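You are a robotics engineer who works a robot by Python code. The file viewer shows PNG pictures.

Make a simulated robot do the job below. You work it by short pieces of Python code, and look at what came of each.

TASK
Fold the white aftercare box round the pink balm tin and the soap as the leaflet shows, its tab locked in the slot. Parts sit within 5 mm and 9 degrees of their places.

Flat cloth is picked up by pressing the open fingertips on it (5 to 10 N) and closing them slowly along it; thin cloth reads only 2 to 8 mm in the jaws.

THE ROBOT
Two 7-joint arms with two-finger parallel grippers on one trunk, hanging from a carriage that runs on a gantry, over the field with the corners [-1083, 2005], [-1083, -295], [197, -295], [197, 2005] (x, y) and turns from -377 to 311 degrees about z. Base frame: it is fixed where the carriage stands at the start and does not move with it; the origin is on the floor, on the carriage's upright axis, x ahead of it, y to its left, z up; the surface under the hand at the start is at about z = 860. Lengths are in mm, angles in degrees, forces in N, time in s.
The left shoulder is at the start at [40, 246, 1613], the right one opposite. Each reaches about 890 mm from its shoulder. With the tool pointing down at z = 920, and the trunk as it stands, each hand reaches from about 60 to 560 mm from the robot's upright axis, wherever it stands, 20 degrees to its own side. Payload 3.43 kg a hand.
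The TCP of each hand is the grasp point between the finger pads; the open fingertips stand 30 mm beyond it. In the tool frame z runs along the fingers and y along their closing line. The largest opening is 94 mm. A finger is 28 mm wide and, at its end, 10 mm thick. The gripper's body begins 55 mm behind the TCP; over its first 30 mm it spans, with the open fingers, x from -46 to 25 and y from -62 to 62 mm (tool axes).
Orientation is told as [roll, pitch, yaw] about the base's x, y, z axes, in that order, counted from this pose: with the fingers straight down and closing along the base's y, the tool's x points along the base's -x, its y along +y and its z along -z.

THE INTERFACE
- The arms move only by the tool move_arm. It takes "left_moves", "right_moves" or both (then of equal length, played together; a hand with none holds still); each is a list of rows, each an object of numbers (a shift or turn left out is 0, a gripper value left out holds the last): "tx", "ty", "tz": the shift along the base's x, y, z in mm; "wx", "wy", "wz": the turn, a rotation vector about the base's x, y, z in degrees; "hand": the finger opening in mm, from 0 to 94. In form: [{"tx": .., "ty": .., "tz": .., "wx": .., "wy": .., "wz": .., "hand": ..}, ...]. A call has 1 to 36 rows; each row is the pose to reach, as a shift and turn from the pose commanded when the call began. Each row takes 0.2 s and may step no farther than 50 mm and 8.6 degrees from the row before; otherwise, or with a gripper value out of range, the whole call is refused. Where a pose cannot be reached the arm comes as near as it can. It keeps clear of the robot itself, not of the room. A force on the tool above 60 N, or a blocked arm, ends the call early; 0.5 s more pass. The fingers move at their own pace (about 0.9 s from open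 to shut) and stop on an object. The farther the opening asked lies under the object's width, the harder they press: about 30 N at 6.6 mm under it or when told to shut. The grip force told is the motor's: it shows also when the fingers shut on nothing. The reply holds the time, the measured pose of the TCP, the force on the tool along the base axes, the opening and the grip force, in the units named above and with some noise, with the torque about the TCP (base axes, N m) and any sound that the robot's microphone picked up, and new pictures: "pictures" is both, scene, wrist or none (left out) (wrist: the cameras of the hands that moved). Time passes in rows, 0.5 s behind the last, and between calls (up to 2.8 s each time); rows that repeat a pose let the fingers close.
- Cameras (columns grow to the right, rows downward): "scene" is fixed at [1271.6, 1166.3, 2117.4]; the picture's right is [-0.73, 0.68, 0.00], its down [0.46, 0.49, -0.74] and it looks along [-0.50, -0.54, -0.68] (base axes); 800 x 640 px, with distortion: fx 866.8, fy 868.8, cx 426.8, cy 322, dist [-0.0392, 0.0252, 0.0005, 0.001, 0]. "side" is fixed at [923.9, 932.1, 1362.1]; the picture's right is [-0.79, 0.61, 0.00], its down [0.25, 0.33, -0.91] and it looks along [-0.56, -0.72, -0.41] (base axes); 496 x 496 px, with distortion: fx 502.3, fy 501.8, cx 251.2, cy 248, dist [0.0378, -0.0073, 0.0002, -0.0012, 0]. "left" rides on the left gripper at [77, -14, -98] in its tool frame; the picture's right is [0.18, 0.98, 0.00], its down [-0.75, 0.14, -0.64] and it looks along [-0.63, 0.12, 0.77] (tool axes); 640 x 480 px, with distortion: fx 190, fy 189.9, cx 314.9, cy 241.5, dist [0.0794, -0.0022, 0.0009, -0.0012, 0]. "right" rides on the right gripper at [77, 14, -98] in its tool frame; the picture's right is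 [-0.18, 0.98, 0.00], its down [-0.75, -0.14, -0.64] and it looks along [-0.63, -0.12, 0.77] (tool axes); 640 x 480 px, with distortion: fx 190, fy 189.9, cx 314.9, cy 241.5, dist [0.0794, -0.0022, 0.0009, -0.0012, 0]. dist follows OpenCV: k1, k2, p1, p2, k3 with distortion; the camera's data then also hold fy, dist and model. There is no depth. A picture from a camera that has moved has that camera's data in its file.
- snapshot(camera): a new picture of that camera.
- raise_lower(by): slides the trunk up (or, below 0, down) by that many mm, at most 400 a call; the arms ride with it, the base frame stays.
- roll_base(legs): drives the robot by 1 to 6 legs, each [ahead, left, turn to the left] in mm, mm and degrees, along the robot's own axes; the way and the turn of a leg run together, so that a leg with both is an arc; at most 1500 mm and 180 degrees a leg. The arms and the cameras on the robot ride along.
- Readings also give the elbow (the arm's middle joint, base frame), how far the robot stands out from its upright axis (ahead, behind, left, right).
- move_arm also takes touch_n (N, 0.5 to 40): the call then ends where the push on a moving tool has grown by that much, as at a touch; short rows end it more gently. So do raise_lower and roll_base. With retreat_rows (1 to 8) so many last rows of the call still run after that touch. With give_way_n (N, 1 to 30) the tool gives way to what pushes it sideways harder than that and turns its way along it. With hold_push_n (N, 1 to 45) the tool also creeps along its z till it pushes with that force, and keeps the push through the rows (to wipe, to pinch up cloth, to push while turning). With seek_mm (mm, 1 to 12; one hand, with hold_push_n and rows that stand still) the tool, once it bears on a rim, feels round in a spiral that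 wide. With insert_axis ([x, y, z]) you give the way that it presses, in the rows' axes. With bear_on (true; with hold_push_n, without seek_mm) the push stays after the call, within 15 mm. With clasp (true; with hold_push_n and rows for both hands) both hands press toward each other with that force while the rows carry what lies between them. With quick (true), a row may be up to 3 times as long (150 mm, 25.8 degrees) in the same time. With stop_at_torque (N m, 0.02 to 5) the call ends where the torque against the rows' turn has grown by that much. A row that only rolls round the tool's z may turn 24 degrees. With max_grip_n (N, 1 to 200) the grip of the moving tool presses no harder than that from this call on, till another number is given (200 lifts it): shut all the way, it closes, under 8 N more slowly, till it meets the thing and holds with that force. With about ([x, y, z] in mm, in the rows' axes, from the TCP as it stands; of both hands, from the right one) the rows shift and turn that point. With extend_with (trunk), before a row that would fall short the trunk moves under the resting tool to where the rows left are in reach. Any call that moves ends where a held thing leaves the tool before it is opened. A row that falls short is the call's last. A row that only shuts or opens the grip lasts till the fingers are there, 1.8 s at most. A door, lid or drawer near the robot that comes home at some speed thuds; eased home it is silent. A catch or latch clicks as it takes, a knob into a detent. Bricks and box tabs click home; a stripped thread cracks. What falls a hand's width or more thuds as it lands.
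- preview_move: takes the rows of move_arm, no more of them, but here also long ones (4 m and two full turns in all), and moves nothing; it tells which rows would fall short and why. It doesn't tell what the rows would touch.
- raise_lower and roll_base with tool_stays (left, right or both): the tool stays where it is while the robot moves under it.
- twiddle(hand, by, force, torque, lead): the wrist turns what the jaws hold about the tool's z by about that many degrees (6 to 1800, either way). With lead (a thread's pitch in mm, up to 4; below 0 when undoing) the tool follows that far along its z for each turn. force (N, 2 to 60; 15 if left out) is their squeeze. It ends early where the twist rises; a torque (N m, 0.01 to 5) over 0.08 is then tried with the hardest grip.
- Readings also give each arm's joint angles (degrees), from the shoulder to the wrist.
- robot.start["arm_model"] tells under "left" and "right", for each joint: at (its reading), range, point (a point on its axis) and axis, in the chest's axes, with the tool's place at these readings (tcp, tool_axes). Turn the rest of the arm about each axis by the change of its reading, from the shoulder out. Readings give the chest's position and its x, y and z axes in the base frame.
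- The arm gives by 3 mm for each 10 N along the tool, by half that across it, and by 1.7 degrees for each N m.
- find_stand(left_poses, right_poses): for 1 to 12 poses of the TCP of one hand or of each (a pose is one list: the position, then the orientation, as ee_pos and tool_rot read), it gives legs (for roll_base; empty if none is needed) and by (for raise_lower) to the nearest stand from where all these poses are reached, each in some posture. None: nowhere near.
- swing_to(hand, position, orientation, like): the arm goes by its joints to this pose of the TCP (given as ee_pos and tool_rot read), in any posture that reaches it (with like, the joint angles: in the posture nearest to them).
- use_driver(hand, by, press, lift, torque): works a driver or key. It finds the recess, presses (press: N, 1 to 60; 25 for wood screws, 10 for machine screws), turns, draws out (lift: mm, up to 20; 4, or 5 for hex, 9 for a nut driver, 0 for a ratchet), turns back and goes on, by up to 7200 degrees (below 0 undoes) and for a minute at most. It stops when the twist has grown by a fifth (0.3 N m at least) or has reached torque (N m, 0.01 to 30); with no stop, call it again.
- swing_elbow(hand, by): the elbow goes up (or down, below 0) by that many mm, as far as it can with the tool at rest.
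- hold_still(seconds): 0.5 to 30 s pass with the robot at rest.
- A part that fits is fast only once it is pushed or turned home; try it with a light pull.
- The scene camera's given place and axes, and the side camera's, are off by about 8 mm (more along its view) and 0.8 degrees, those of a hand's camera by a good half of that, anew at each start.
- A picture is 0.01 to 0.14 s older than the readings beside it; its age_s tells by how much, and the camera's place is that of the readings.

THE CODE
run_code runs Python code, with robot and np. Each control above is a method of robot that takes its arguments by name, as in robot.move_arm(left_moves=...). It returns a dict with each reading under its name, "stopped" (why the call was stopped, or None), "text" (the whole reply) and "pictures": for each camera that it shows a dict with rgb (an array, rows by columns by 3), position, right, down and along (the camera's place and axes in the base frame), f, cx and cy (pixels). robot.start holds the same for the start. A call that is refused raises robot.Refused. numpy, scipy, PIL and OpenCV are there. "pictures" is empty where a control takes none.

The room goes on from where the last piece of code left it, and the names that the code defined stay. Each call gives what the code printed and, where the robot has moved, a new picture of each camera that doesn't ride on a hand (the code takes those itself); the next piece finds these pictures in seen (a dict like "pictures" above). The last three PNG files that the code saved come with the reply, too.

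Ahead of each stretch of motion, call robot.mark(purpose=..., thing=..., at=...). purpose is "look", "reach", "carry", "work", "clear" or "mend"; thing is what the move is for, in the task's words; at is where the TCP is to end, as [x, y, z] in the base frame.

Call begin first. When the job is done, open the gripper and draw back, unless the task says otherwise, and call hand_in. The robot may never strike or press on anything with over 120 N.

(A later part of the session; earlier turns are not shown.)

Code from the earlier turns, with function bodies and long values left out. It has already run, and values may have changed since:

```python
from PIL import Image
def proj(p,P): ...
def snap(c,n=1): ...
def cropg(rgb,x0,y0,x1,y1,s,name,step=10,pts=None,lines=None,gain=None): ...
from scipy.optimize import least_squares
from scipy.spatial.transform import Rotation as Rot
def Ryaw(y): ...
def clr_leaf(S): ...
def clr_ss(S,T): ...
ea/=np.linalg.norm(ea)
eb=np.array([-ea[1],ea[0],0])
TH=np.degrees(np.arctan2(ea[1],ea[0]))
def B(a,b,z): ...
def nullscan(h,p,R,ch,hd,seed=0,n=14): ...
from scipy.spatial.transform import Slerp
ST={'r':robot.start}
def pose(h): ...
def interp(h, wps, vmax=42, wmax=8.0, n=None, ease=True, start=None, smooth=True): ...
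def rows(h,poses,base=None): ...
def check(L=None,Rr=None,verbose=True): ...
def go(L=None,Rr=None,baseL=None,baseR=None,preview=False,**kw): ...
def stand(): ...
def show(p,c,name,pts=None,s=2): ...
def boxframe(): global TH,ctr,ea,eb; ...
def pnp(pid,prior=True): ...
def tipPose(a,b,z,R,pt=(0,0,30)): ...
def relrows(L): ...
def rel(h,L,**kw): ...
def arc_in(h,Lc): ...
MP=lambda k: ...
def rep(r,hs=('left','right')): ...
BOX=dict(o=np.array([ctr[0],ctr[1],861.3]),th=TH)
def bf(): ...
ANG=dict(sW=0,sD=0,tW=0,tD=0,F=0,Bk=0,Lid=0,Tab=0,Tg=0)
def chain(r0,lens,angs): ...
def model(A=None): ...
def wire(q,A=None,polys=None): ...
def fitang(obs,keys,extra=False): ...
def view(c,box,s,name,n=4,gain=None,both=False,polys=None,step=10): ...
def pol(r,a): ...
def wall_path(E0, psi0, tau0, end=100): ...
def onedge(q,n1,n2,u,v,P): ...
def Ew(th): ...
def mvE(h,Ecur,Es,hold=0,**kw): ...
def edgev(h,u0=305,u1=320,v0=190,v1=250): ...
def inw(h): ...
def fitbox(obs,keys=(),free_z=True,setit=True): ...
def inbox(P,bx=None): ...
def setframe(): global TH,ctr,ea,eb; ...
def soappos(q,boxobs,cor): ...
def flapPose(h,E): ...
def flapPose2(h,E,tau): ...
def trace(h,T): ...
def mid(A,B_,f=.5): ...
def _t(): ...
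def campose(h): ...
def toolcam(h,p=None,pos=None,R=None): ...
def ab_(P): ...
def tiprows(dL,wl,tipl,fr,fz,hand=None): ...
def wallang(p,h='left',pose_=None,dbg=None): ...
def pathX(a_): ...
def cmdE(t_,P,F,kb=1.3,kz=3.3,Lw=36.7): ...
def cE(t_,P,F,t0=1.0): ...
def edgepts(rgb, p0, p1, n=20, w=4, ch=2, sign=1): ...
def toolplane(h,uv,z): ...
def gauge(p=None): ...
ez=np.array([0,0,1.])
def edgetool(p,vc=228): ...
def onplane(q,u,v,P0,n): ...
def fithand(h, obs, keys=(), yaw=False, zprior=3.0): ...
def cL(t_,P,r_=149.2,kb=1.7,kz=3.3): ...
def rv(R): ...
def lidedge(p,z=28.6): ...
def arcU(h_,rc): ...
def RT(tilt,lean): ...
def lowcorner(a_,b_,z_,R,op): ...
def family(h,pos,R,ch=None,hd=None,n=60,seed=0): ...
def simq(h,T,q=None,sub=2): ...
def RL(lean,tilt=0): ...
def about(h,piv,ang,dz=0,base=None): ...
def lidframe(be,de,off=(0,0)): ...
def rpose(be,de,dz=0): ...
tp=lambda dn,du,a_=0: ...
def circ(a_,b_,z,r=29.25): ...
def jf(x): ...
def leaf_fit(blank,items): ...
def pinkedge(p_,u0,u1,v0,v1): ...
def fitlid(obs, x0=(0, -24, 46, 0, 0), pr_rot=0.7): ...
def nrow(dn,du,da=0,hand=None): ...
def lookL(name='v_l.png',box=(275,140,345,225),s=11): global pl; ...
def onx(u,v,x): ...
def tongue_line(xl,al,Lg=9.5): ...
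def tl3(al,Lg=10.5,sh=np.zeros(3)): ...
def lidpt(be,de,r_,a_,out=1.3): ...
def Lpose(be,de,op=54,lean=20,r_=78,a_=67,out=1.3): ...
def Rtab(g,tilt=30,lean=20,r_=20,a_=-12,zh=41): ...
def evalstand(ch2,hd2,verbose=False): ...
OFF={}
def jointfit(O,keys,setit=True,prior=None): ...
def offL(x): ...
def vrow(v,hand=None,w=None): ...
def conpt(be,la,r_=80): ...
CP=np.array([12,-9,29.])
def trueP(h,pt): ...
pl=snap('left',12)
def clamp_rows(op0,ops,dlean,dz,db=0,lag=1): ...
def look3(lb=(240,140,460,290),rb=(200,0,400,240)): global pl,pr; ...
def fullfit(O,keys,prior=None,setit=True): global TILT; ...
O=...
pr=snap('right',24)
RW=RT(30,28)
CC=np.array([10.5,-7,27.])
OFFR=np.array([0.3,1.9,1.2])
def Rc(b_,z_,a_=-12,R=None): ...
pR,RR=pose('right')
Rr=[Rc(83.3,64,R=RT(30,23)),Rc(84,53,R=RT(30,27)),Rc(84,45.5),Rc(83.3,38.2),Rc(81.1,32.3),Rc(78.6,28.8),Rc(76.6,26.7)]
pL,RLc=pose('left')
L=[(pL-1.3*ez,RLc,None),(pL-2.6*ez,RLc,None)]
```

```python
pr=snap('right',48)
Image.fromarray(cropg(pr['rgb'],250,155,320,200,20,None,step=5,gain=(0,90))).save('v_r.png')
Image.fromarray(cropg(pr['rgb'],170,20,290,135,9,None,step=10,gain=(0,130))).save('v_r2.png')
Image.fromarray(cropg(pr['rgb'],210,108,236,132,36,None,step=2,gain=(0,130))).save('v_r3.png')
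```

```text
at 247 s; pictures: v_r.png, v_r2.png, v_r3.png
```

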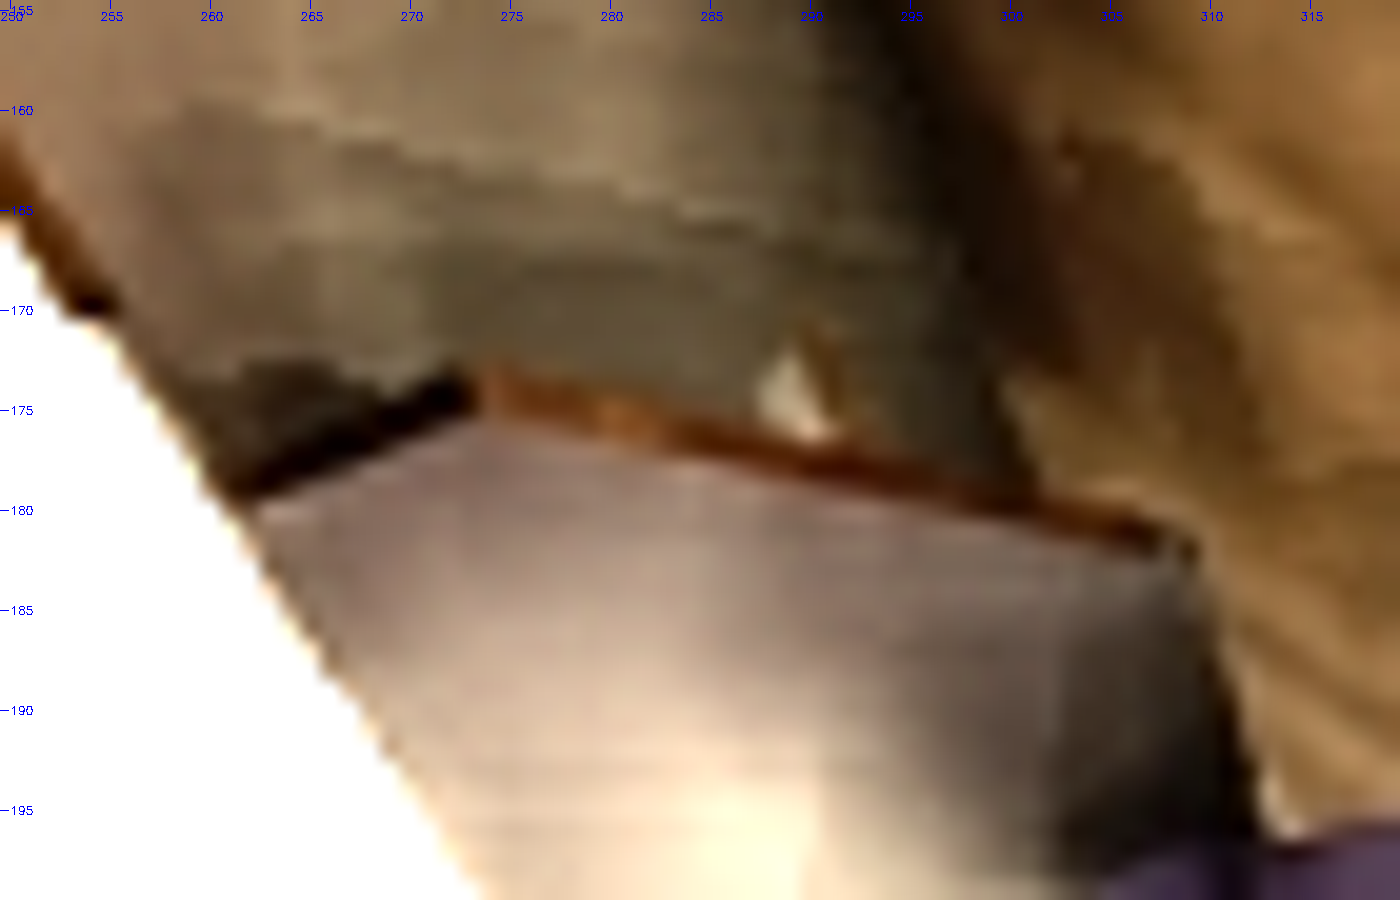

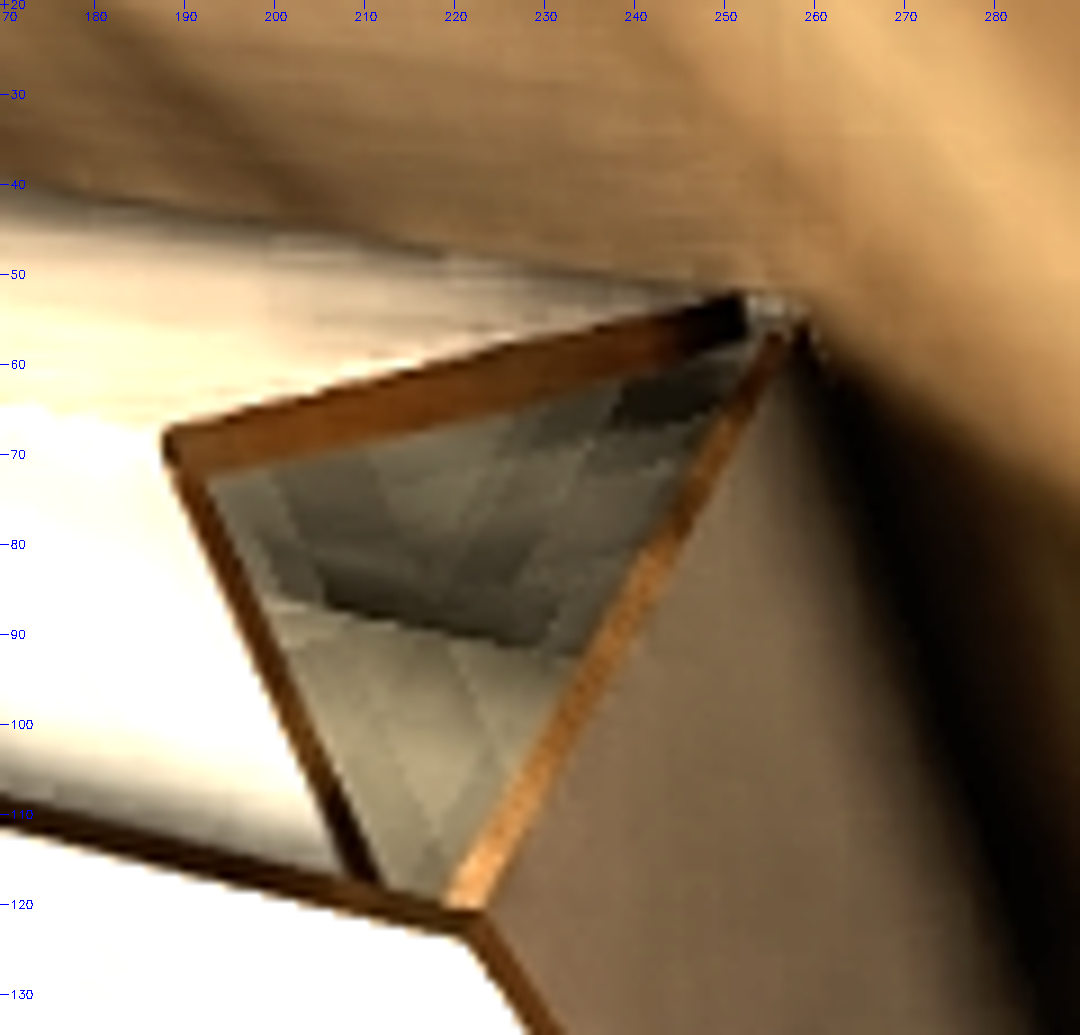

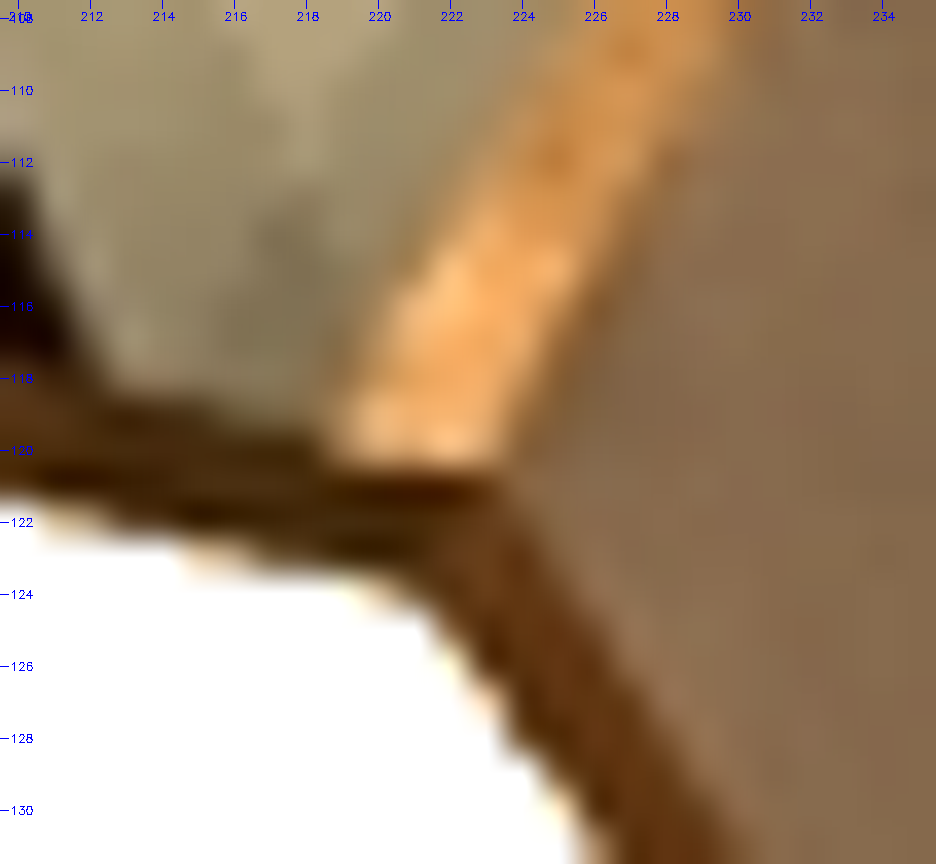

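```python
posR,RRn=pose('right')
def geo(x):
    d=x[:3]; w_=x[3:6]; F=np.radians(x[6]); Hw,lo,hi,al,Lt,aw,asl,a1,s1,a2,db=x[7:18]; al=np.radians(al)
    q=toolcam('right',None,posR+d[0]*ea+d[1]*eb+d[2]*ez,Rot.from_rotvec(np.radians(w_)).as_matrix()@RRn)
    uw=np.cos(F)*eb+np.sin(F)*ez; nw=np.sin(F)*eb-np.cos(F)*ez; top=B(0,54.6,1.3)+Hw*uw+0.65*nw
    Hh=top+0.65*ez+db*eb; ut=np.cos(al)*eb-np.sin(al)*ez; nt=np.sin(al)*eb+np.cos(al)*ez
    P={'top':top-aw*ea,'bot':top-Hw*uw-aw*ea,'lidtop':Hh+0.65*ez-aw*ea,'slhi':top-hi*uw-asl*ea,'sllo':top-lo*uw-asl*ea,'tb1':Hh+s1*ut+0.65*nt-a1*ea,'tb2':Hh+Lt*ut+0.65*nt-a2*ea,'tb0':Hh+0.65*nt-a1*ea,'edge':top-48*ea,'tend':Hh+Lt*ut+0.65*nt-5*ea,'sl2':top-lo*uw-12*ea}
    return q,P,Hh,top
def lineres(q,A,B_,uv):
    a=proj(q,A); b=proj(q,B_); t=(b-a)/np.linalg.norm(b-a); return (np.array(uv)-a)@[-t[1],t[0]]
def f(x):
    q,P,Hh,top=geo(x); res=[(proj(q,P[n])-uv)/s_ for n,uv,s_ in(('top',(223.3,120.7),.4),('bot',(257.4,56.3),.8),('lidtop',(221.2,123.9),.4),('slhi',(287.2,174.3),.5),('sllo',(290.2,170.3),.5),('tb1',(273,175.6),.5),('tb2',(307.6,182.7),.6),('tb0',(262.3,180.2),.7))]
    res.append([lineres(q,P['top'],P['edge'],(255.3,169.6))/.4,lineres(q,P['sllo'],P['sl2'],(292.3,176.3))/.5])
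    res+=[(x[:3]-[0.3,1.9,2.3])/2,x[3:6]/0.6,(x[6:]-[85,36.7,27.4,22.4,50,27,80,20.4,45,7,26,0])/[6,.7,3,3,10,1.0,.7,.5,.8,.8,.8,.5]]
    return np.concatenate(res)
s=least_squares(f,np.r_[0,2,2,0,0,0,85,36.7,27.4,22.4,50,27,80,20.4,45,7,26,0]); sd=np.sqrt(np.diag(np.linalg.inv(s.jac.T@s.jac)))
for n,v,e in zip('da db dz wx wy wz F Hw lo hi alpha Lt aw asl a1 s1 a2 dbh'.split(),s.x,sd): print(n,round(v,1),round(e,1),end=' | ')
print(); print(s.fun[:18].round(1)); q,P,Hh,top=geo(s.x); XG=s.x.copy()
OFF['right']=s.x[:6].copy(); print('hinge',(inbox(Hh)+[0,0,1.3]).round(1),'Cc',trueP('right',CC).round(1))
cc=trueP('right',CC); hh=inbox(Hh)+[0,0,1.3]; al=np.radians(s.x[10]); dv=cc[1:]-hh[1:]; print('r',dv@[np.cos(al),-np.sin(al)],'off',dv@[np.sin(al),np.cos(al)])
```

```text
da -1.8 1.0 | db 0.6 0.8 | dz 3.0 1.0 | wx -0.1 0.5 | wy -0.1 0.5 | wz 0.1 0.4 | F 85.4 1.0 | Hw 36.7 0.5 | lo 27.1 0.7 | hi 23.0 0.7 | alpha 46.3 2.2 | Lt 25.6 0.5 | aw 79.9 0.5 | asl 20.5 0.5 | a1 44.7 0.5 | s1 7.3 0.3 | a2 25.9 0.8 | dbh -0.0 0.2 | 
[-0.5  0.9 -0.1  0.   0.6 -1.   1.2  0.5 -1.  -0.5 -0.2 -0.2  0.5 -0.3
 -1.1  0.9  0.2 -0. ]
hinge [-0.  58.1 38.5] Cc [-11.9  76.5  28.7]
r 19.76297328859705 off 6.517940592469095
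at 247 s; pictures: none, as the robot has not moved
```

```python
def rel2(Ll,Lr,**kw):
    n=max(len(Ll),len(Lr)); Ll=Ll+[Ll[-1]]*(n-len(Ll)); Lr=Lr+[Lr[-1]]*(n-len(Lr))
    r=robot.move_arm(left_moves=relrows(Ll),right_moves=relrows(Lr),**kw); rep(r)
    ex=[l for l in r['text'].split('\n') if not any(l.startswith(k) for k in('clock','left','right','trunk','robot x','stands','chest','stopped'))]
    if ex: print(ex)
    return r
r=rel2([(0,0,0.3),(0,0,1.0),(0,0,1.5)],[(0,-2.0,-0.6),(0,-3.9,-0.4),(0,-5.5,0.0)])
def lookR():
    global pr,pl
    pr=snap('right',32); pl=snap('left',16)
    Image.fromarray(cropg(pr['rgb'],250,150,330,210,16,None,step=5,gain=(0,110))).save('v_r.png')
    Image.fromarray(cropg(pr['rgb'],200,40,280,140,11,None,step=5,gain=(0,130))).save('v_r2.png')
    Image.fromarray(cropg(pl['rgb'],275,160,345,260,10,None,step=5,gain=(0,160))).save('v_l.png')
lookR()
```

```text
t 247.4 stopped: None
 left: pos[425.1 196.8 919.9] rot[25.3, -0.2, -141.1] tip_abz[66.2 46.  32.8] F_abz[ 0.94 -0.11  0.9 ] T[-0.02, -0.06, 0.0] open 32.6 grip 0.1 q[4, 26, -69, 81, -5, -34, -65]
 right: pos[342.1 169.4 909.5] rot[-31.4, -26.2, 53.7] tip_abz[-0.8 77.1 26.5] F_abz[-1.52  3.39  2.5 ] T[-0.02, 0.07, -0.01] open 0.0 grip 23.1 q[-16, -4, -66, 55, 54, -16, -16]
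at 247 s; pictures: scene, side, v_r.png, v_r2.png, v_l.png
```

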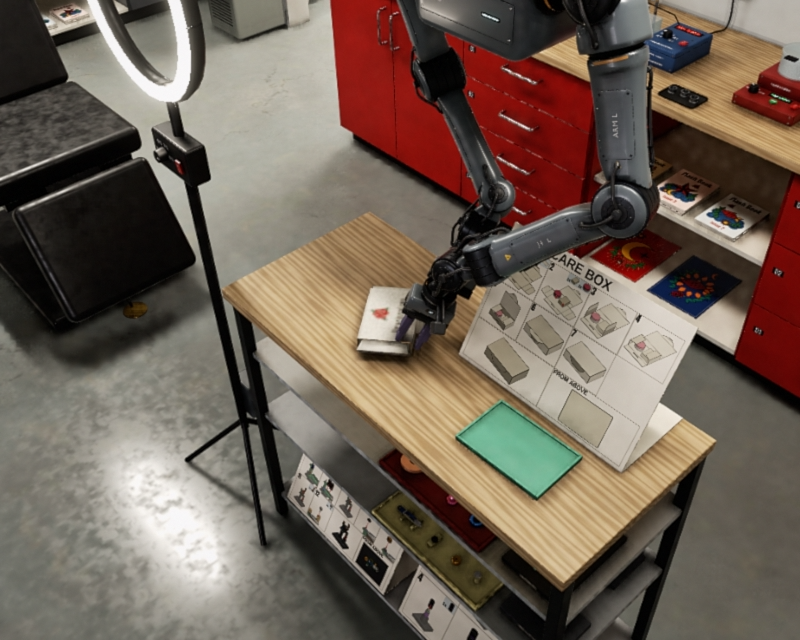

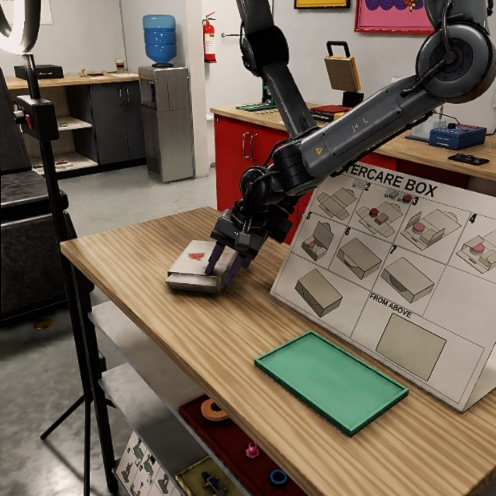

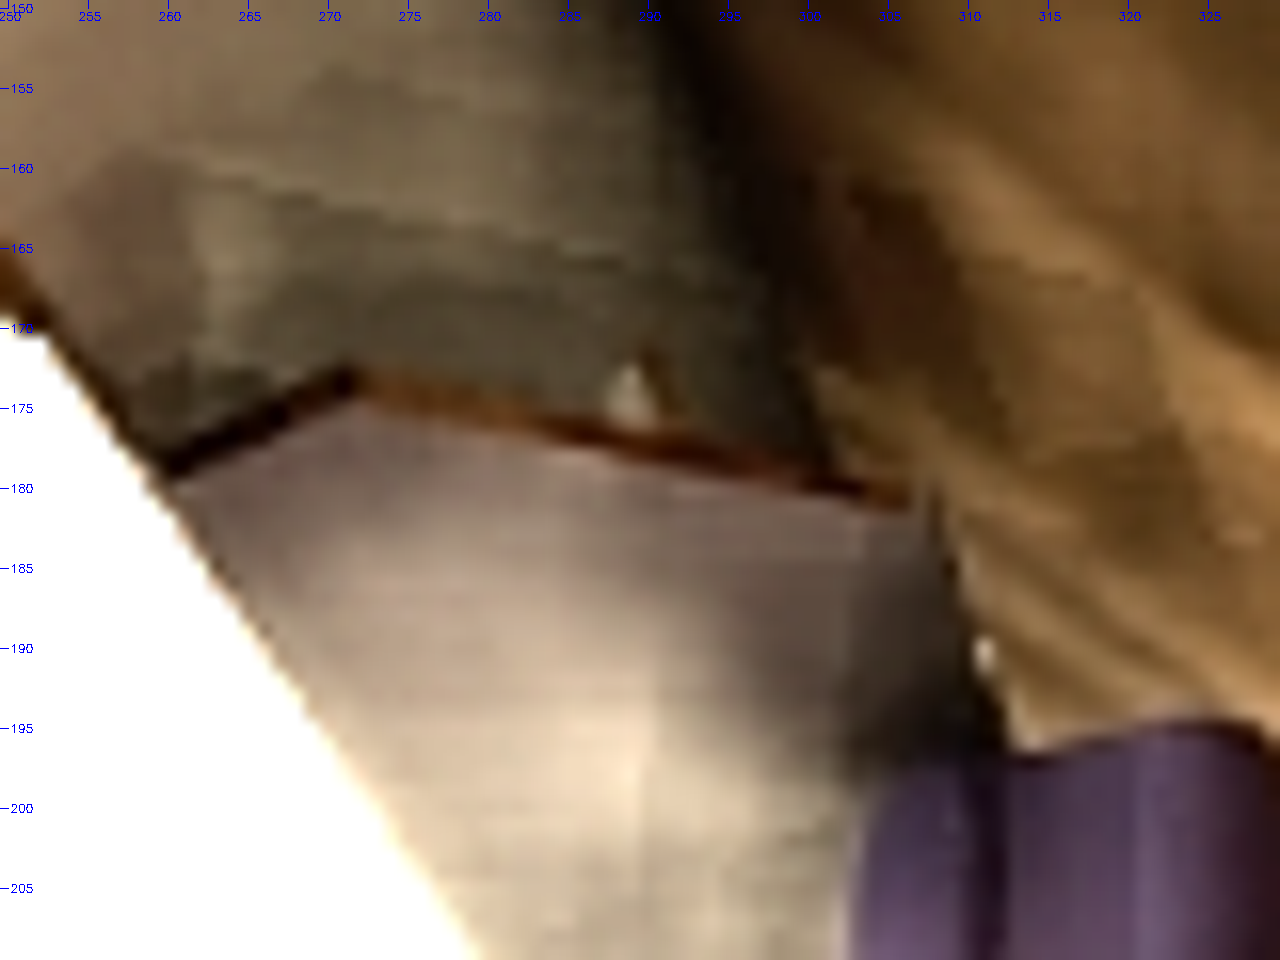

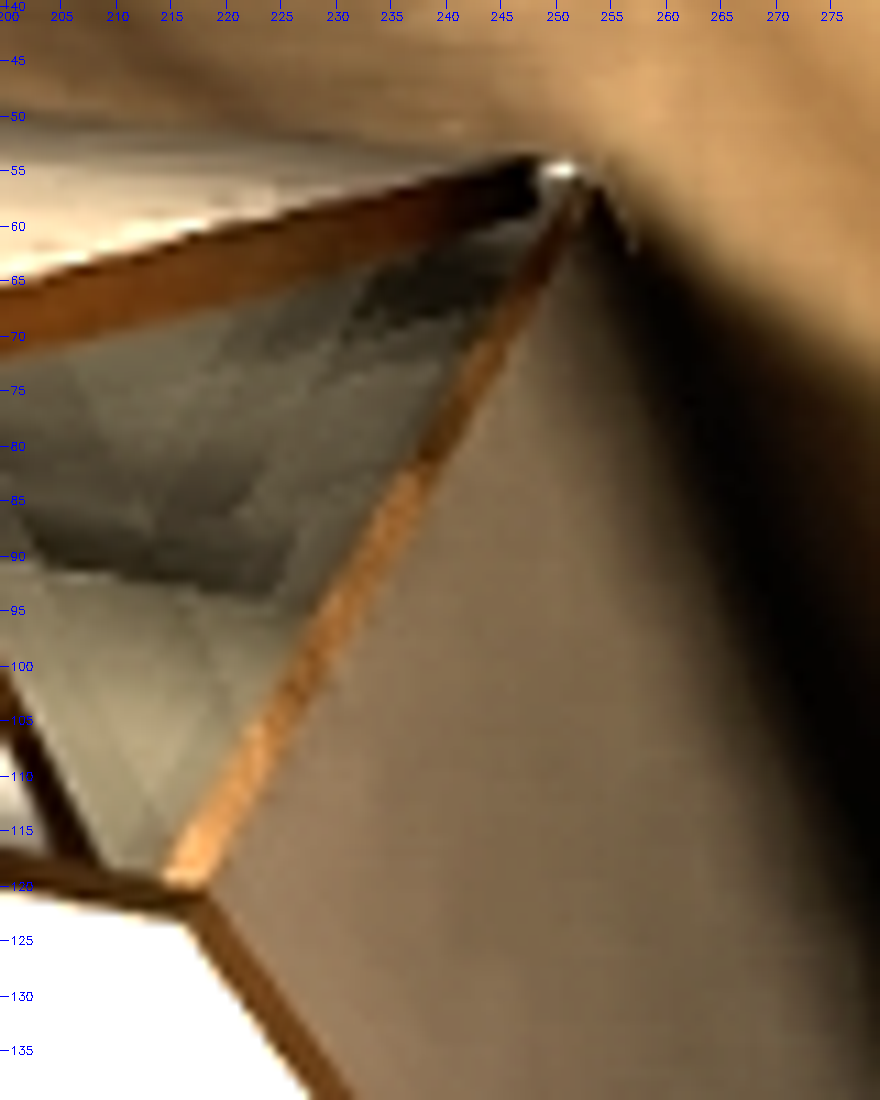

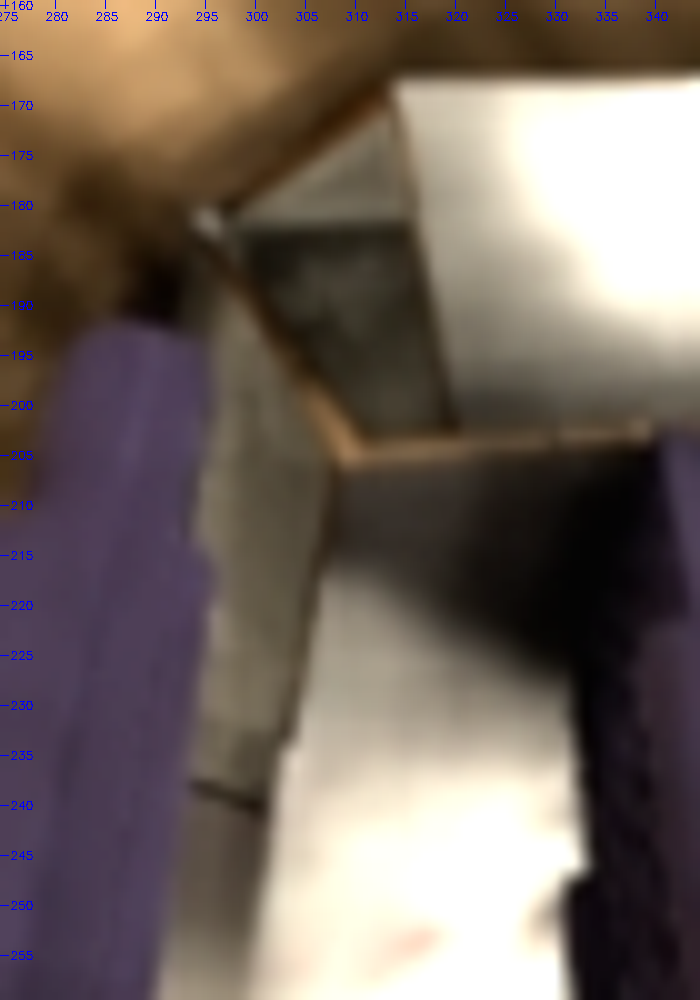

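```python
view('side',(155,225,265,305),10,'v_side.png',n=16,step=5)
view('scene',(350,275,450,365),10,'v_scene.png',n=16,step=5)
Image.fromarray(cropg(pl['rgb'],250,150,440,290,6,None,step=10)).save('v_l.png')
```

```text
at 247 s; pictures: v_side.png, v_scene.png, v_l.png
```

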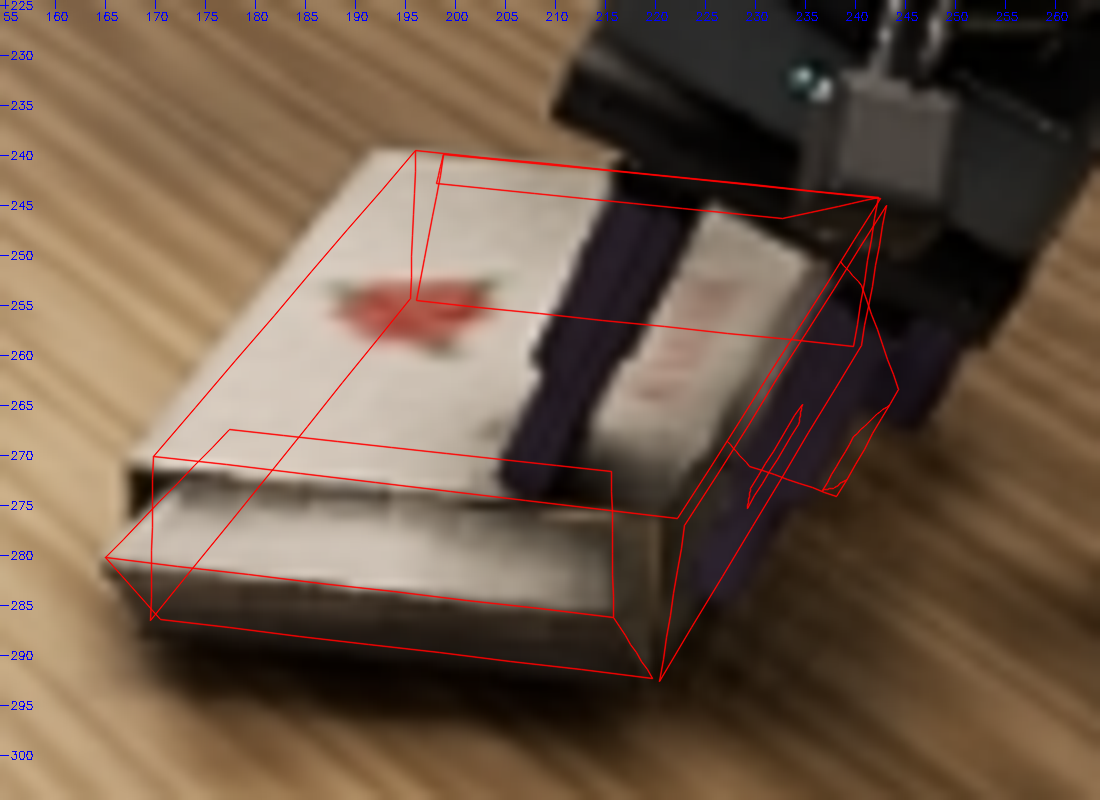

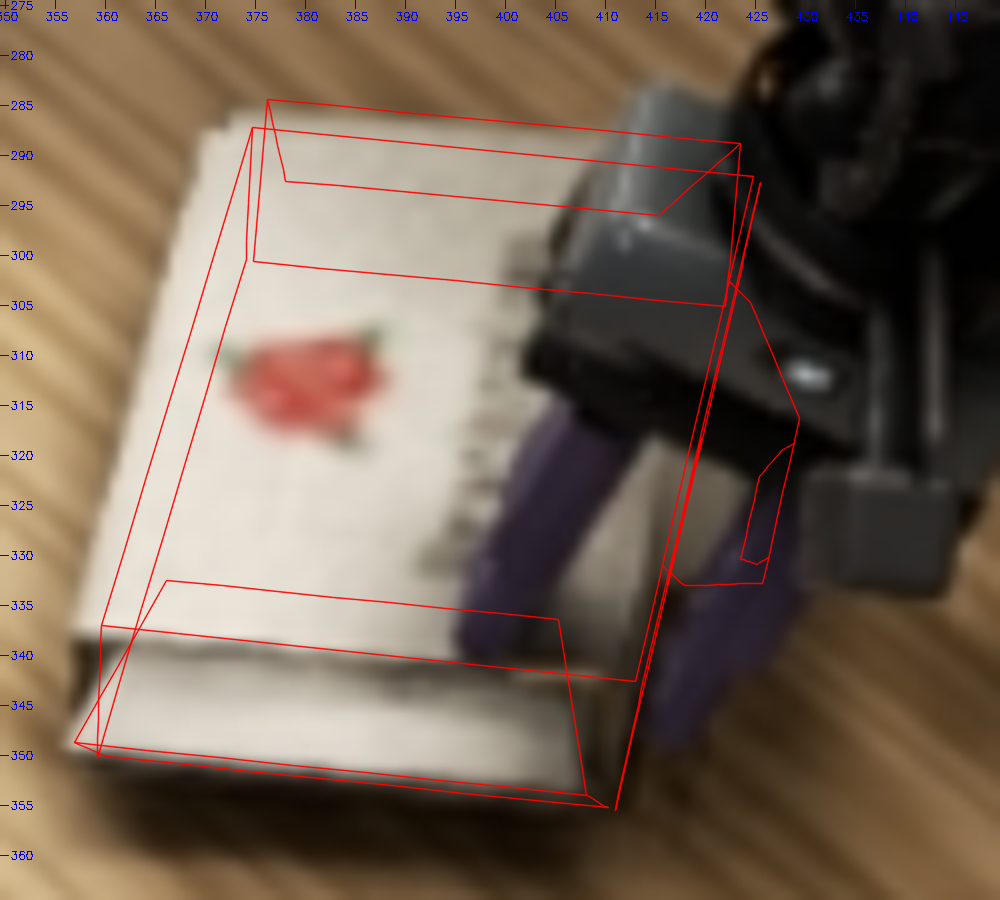

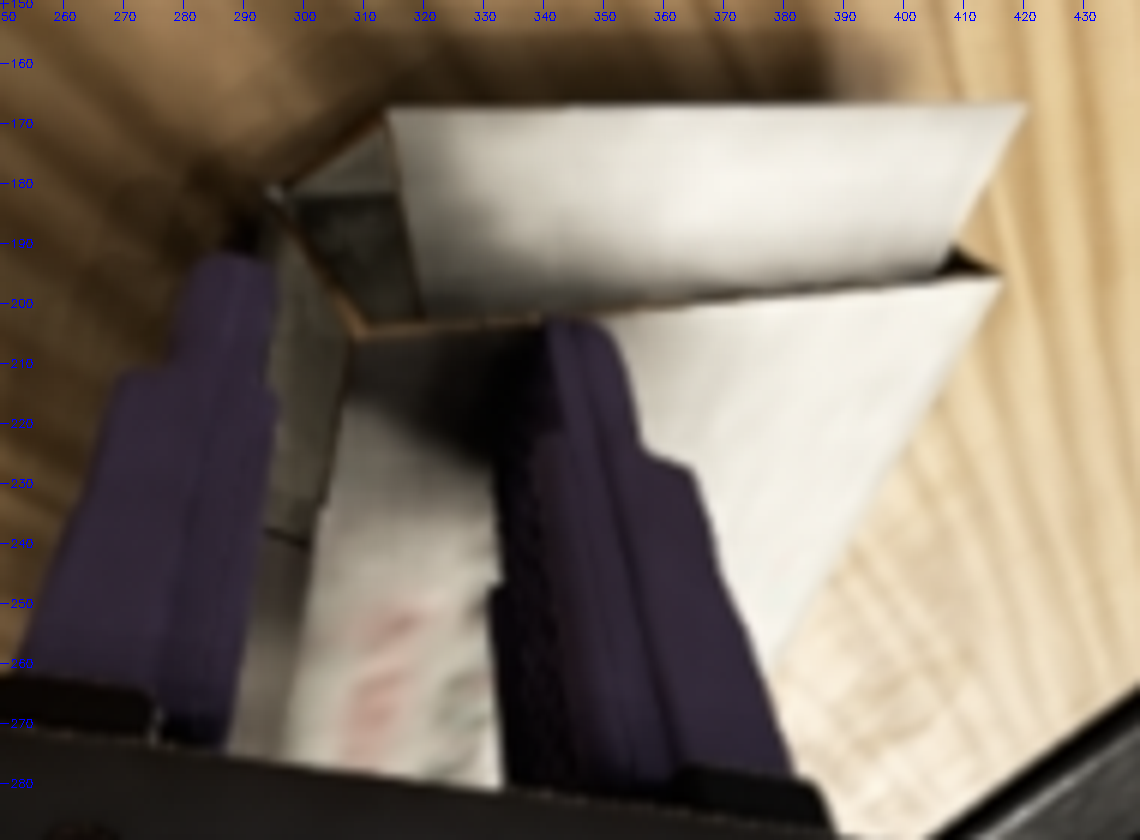

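```python
import inspect
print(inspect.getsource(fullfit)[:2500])
O={'left':[('t1F',314,167.3),('t1B',420.3,166.8),('f0T',294.5,182),('t0F',297.5,181.5),('b2T',309,205),('b1T',416,195.3),('tb0T',301,240.5)],
'side':[('t1B',164.5,281),('t1F',215,286.7),('b1T',167.3,271),('b2T',220.7,276.3),('b1S',191.8,239.5)],
'scene':[('b1T',357,338.3),('b1S',370,287.5),('t1B',356,349.3)],
'right':[('b2S',217.3,121.7),('tb2S',306.3,181.2),('tb1S',271.5,174.3)]}
P=fullfit(O,['tW','F','Bk','Lid','Tab'],prior={'Tab':2})
print(TH,BOX,ANG)
look3()
```

```text
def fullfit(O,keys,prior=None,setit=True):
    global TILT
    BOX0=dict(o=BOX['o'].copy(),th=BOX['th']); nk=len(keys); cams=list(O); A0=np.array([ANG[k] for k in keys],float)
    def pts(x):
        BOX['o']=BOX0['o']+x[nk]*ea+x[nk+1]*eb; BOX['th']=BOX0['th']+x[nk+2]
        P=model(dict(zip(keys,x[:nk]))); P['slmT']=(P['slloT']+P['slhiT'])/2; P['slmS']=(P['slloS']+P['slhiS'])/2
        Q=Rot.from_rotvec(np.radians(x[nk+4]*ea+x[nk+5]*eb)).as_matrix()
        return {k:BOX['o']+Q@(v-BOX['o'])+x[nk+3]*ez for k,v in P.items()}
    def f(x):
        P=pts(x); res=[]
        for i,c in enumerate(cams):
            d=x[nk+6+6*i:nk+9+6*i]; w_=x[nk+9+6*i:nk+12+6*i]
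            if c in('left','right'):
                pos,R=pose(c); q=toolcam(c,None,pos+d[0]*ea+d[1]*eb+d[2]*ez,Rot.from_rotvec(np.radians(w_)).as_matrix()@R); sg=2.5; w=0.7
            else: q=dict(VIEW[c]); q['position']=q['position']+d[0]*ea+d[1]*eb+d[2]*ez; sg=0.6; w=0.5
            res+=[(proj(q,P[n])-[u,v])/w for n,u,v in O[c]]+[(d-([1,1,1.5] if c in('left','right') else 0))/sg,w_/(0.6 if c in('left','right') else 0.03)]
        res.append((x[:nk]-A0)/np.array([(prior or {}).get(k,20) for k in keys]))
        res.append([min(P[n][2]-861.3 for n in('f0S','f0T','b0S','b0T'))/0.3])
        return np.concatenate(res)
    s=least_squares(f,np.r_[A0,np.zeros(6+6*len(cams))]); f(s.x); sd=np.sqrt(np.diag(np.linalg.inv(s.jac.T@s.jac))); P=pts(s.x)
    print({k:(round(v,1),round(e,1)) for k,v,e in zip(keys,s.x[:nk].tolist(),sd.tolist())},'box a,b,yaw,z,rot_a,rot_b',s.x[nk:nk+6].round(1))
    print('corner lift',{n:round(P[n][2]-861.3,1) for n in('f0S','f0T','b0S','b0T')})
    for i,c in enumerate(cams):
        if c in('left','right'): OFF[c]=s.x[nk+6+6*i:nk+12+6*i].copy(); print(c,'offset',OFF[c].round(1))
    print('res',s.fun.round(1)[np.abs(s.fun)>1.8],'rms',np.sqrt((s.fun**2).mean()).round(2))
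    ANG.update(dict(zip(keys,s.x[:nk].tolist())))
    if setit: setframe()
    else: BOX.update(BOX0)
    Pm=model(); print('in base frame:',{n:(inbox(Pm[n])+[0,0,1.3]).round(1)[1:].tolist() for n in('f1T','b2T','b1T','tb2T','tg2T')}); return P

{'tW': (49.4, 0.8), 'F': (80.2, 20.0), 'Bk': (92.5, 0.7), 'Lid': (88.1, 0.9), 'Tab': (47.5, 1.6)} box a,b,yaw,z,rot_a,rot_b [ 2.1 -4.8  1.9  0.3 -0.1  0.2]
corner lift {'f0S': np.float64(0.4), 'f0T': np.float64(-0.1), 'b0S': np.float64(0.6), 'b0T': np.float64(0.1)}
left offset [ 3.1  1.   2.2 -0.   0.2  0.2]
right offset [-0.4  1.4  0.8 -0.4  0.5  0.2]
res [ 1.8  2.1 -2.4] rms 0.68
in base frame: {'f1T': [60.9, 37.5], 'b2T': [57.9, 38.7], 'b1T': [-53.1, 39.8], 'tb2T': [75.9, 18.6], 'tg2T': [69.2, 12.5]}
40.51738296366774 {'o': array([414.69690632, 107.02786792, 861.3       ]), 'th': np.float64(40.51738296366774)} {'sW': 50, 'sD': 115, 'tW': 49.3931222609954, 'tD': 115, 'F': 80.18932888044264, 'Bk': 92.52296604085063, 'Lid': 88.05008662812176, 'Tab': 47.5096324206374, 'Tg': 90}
at 247 s; pictures: v_l.png, v_r.png, v_side.png
```

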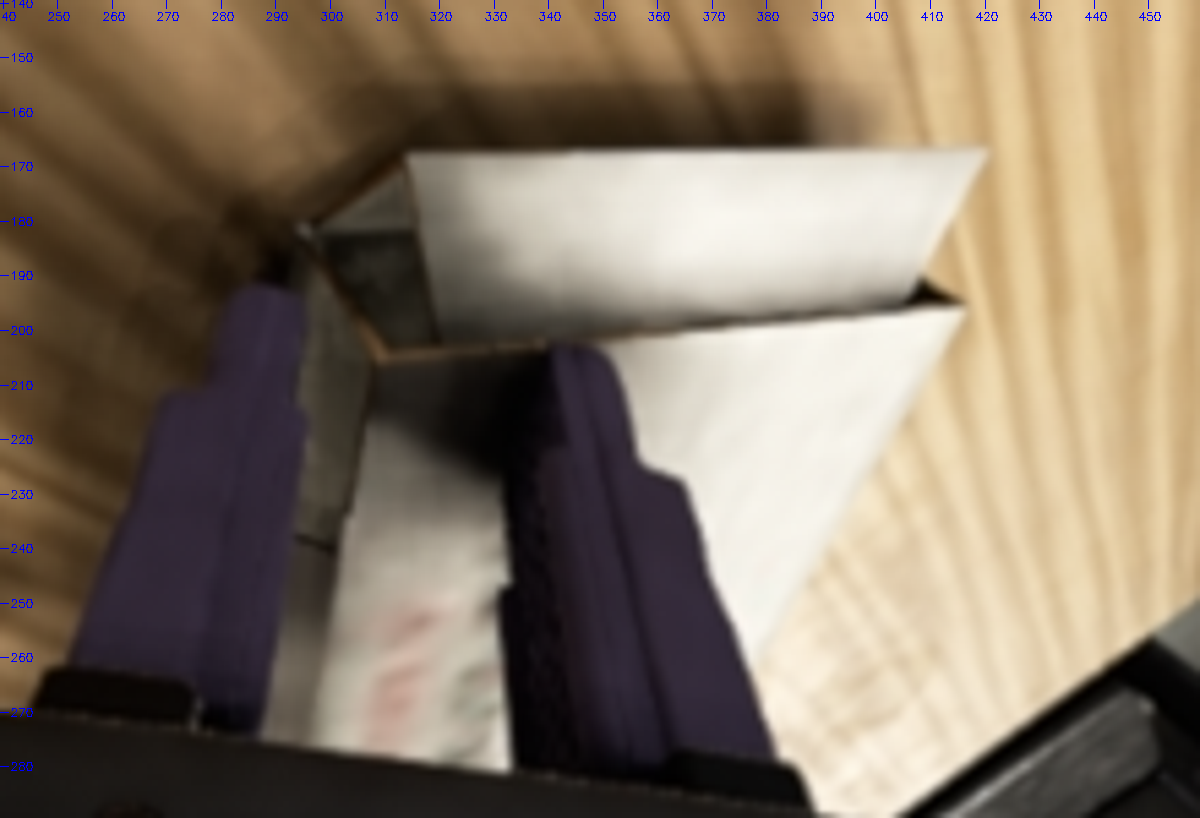

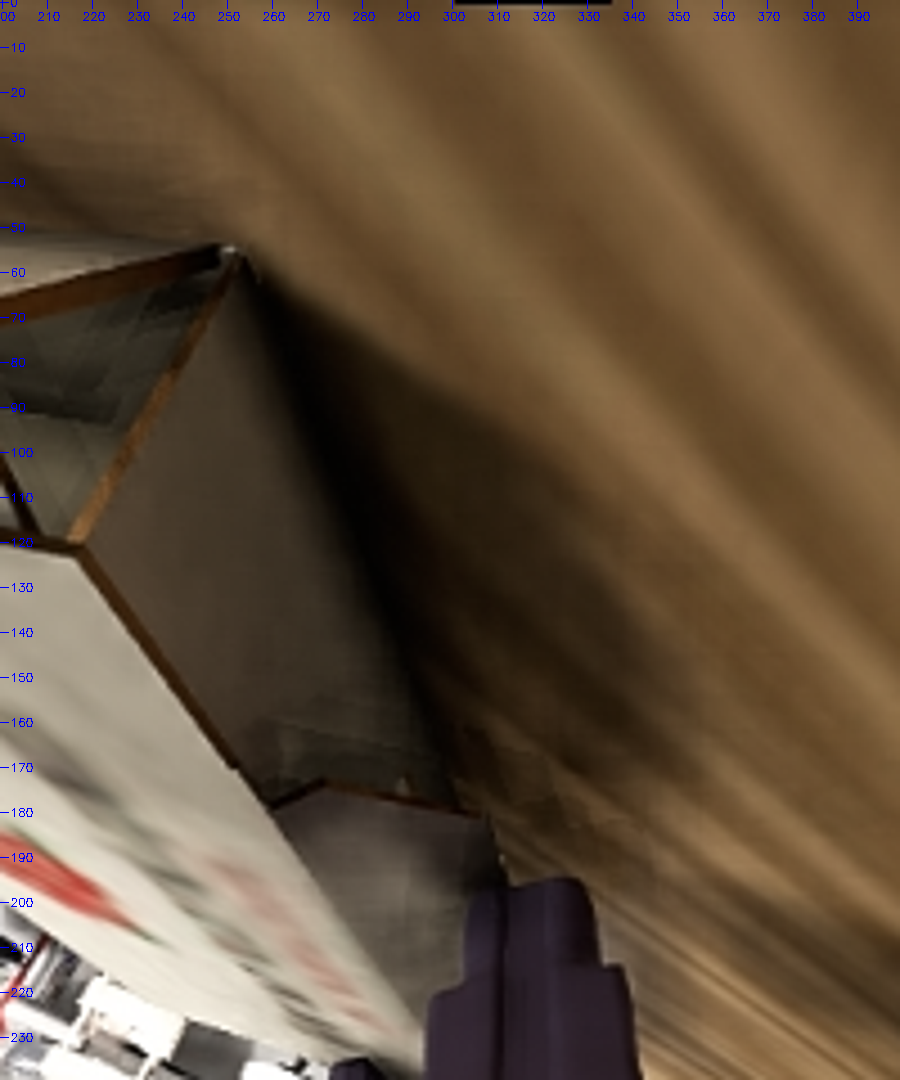

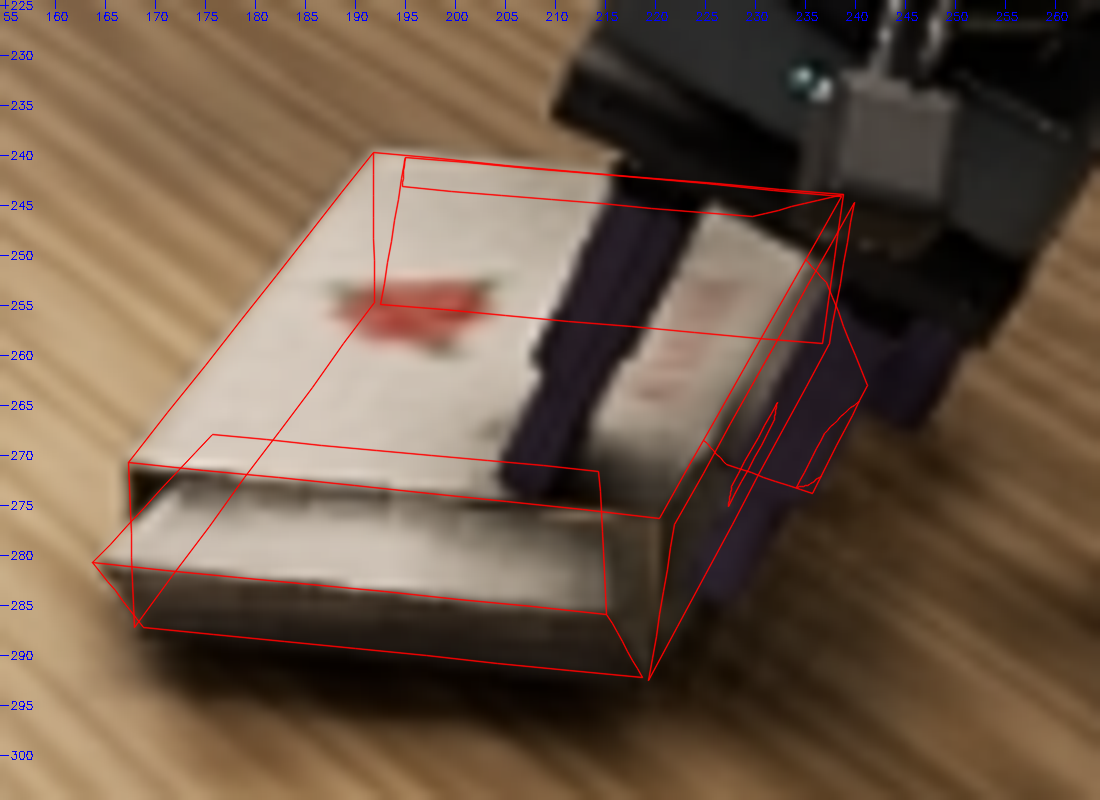

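```python
ANG['F']=86
rep(ST['r'])
print('CC true',trueP('right',CC))
RB=Ryaw(TH-270)
pL,RLn=pose('left'); tipL=inbox(pL+30*RLn[:,2])+[0,0,1.3]; print(tipL)
def slerpR(Ra,Rb,t): return Slerp([0,1],Rot.from_matrix([Ra,Rb]))(t).as_matrix()
wps=[(pL+[0,0,24],RLn,None),
     (tipPose(52,-10,70,slerpR(RLn,RB,.3)),slerpR(RLn,RB,.3),None),
     (tipPose(10,-72,66,slerpR(RLn,RB,.8)),slerpR(RLn,RB,.8),56),
     (tipPose(-12,-83,42,RB),RB,56),
     (tipPose(-12,-78,7,RB),RB,56)]
TL=interp('left',wps)
check(TL); trace('left',TL); go(TL,preview=True)
# lowest finger points over the box along the way
for p,R,hd in TL:
    op=hd or 33
    pts=np.array([p+R@np.array([x,y*(op/2+t),30]) for x in(-14,14) for y in(-1,1) for t in(0,10)])
    q=inbox(pts)+[0,0,1.3]
    print('b max %.0f  zmin %.0f'%(q[:,1].max(),q[:,2].min()), 'a %.0f..%.0f'%(q[:,0].min(),q[:,0].max()))
```

```text
t 247.4 stopped: None
 left: pos[425.1 196.8 919.9] rot[25.3, -0.2, -141.1] tip_abz[65.8 48.7 32.8] F_abz[ 0.93 -0.14  0.9 ] T[-0.02, -0.06, 0.0] open 32.6 grip 0.1 q[4, 26, -69, 81, -5, -34, -65]
 right: pos[342.1 169.4 909.5] rot[-31.4, -26.2, 53.7] tip_abz[-0.1 81.9 26.5] F_abz[-1.4   3.44  2.5 ] T[-0.02, 0.07, -0.01] open 0.0 grip 23.1 q[-16, -4, -66, 55, 54, -16, -16]
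CC true [-11.52384842  76.29251344  28.23917863]
[65.77506653 48.67394884 32.77768875]
rows 15 clear leafL/leafR/arms [54. 53. 32.] ikerr 0.1 margin 0 q {'left': [29.0, -23.0, -87.0, 16.0, -35.0, -35.0, -121.0], 'right': [-16.0, -3.0, -66.0, 55.0, 54.0, -17.0, -16.0]}
[4, 28, -68, 87, -6, -38, -64] 0.0 [ 234.  532. 1309.]
[6, 28, -69, 88, -11, -40, -66] 0.0 [ 247.  531. 1310.]
[10, 26, -70, 86, -17, -42, -68] 0.0 [ 267.  517. 1308.]
[13, 22, -70, 83, -23, -44, -70] 0.0 [ 288.  497. 1306.]
[16, 19, -71, 80, -27, -45, -73] 0.0 [ 305.  478. 1306.]
[19, 16, -73, 77, -31, -46, -76] 0.0 [ 320.  460. 1307.]
[22, 12, -74, 73, -35, -46, -79] 0.0 [ 335.  440. 1309.]
[24, 9, -76, 69, -39, -47, -82] 0.0 [ 348.  419. 1313.]
[26, 5, -77, 65, -42, -47, -86] 0.0 [ 360.  396. 1318.]
[28, 1, -79, 60, -45, -47, -89] 0.0 [ 370.  373. 1324.]
[30, -3, -81, 55, -47, -46, -94] 0.0 [ 378.  348. 1332.]
[32, -8, -84, 47, -47, -45, -99] 0.0 [ 380.  318. 1340.]
[32, -14, -88, 38, -46, -42, -106] 0.1 [ 376.  286. 1349.]
[31, -18, -89, 27, -41, -38, -112] 0.0 [ 364.  261. 1353.]
[29, -23, -87, 16, -35, -35, -121] 0.0 [ 351.  237. 1358.]
left hand would fall short: row 13, 14, 15 (row 13: the arm would meet the robot's body; short by 3.0 mm and 1.0 degrees; the last pose is in reach with the trunk moved by -50.0 mm; with extend_with the robot looks for a place from which the rows are in reach)
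b max 73  zmin 45 a 51..80
b max 68  zmin 53 a 47..82
b max 50  zmin 57 a 41..82
b max 29  zmin 60 a 33..79
b max 24  zmin 57 a 19..81
b max 12  zmin 58 a 9..77
b max -1  zmin 59 a -0..73
b max -13  zmin 60 a -9..68
b max -26  zmin 61 a -17..62
b max -38  zmin 62 a -25..56
b max -50  zmin 62 a -32..49
b max -61  zmin 57 a -42..37
b max -68  zmin 45 a -50..27
b max -67  zmin 24 a -51..25
b max -64  zmin 7 a -50..26
at 247 s; pictures: scene, side
```

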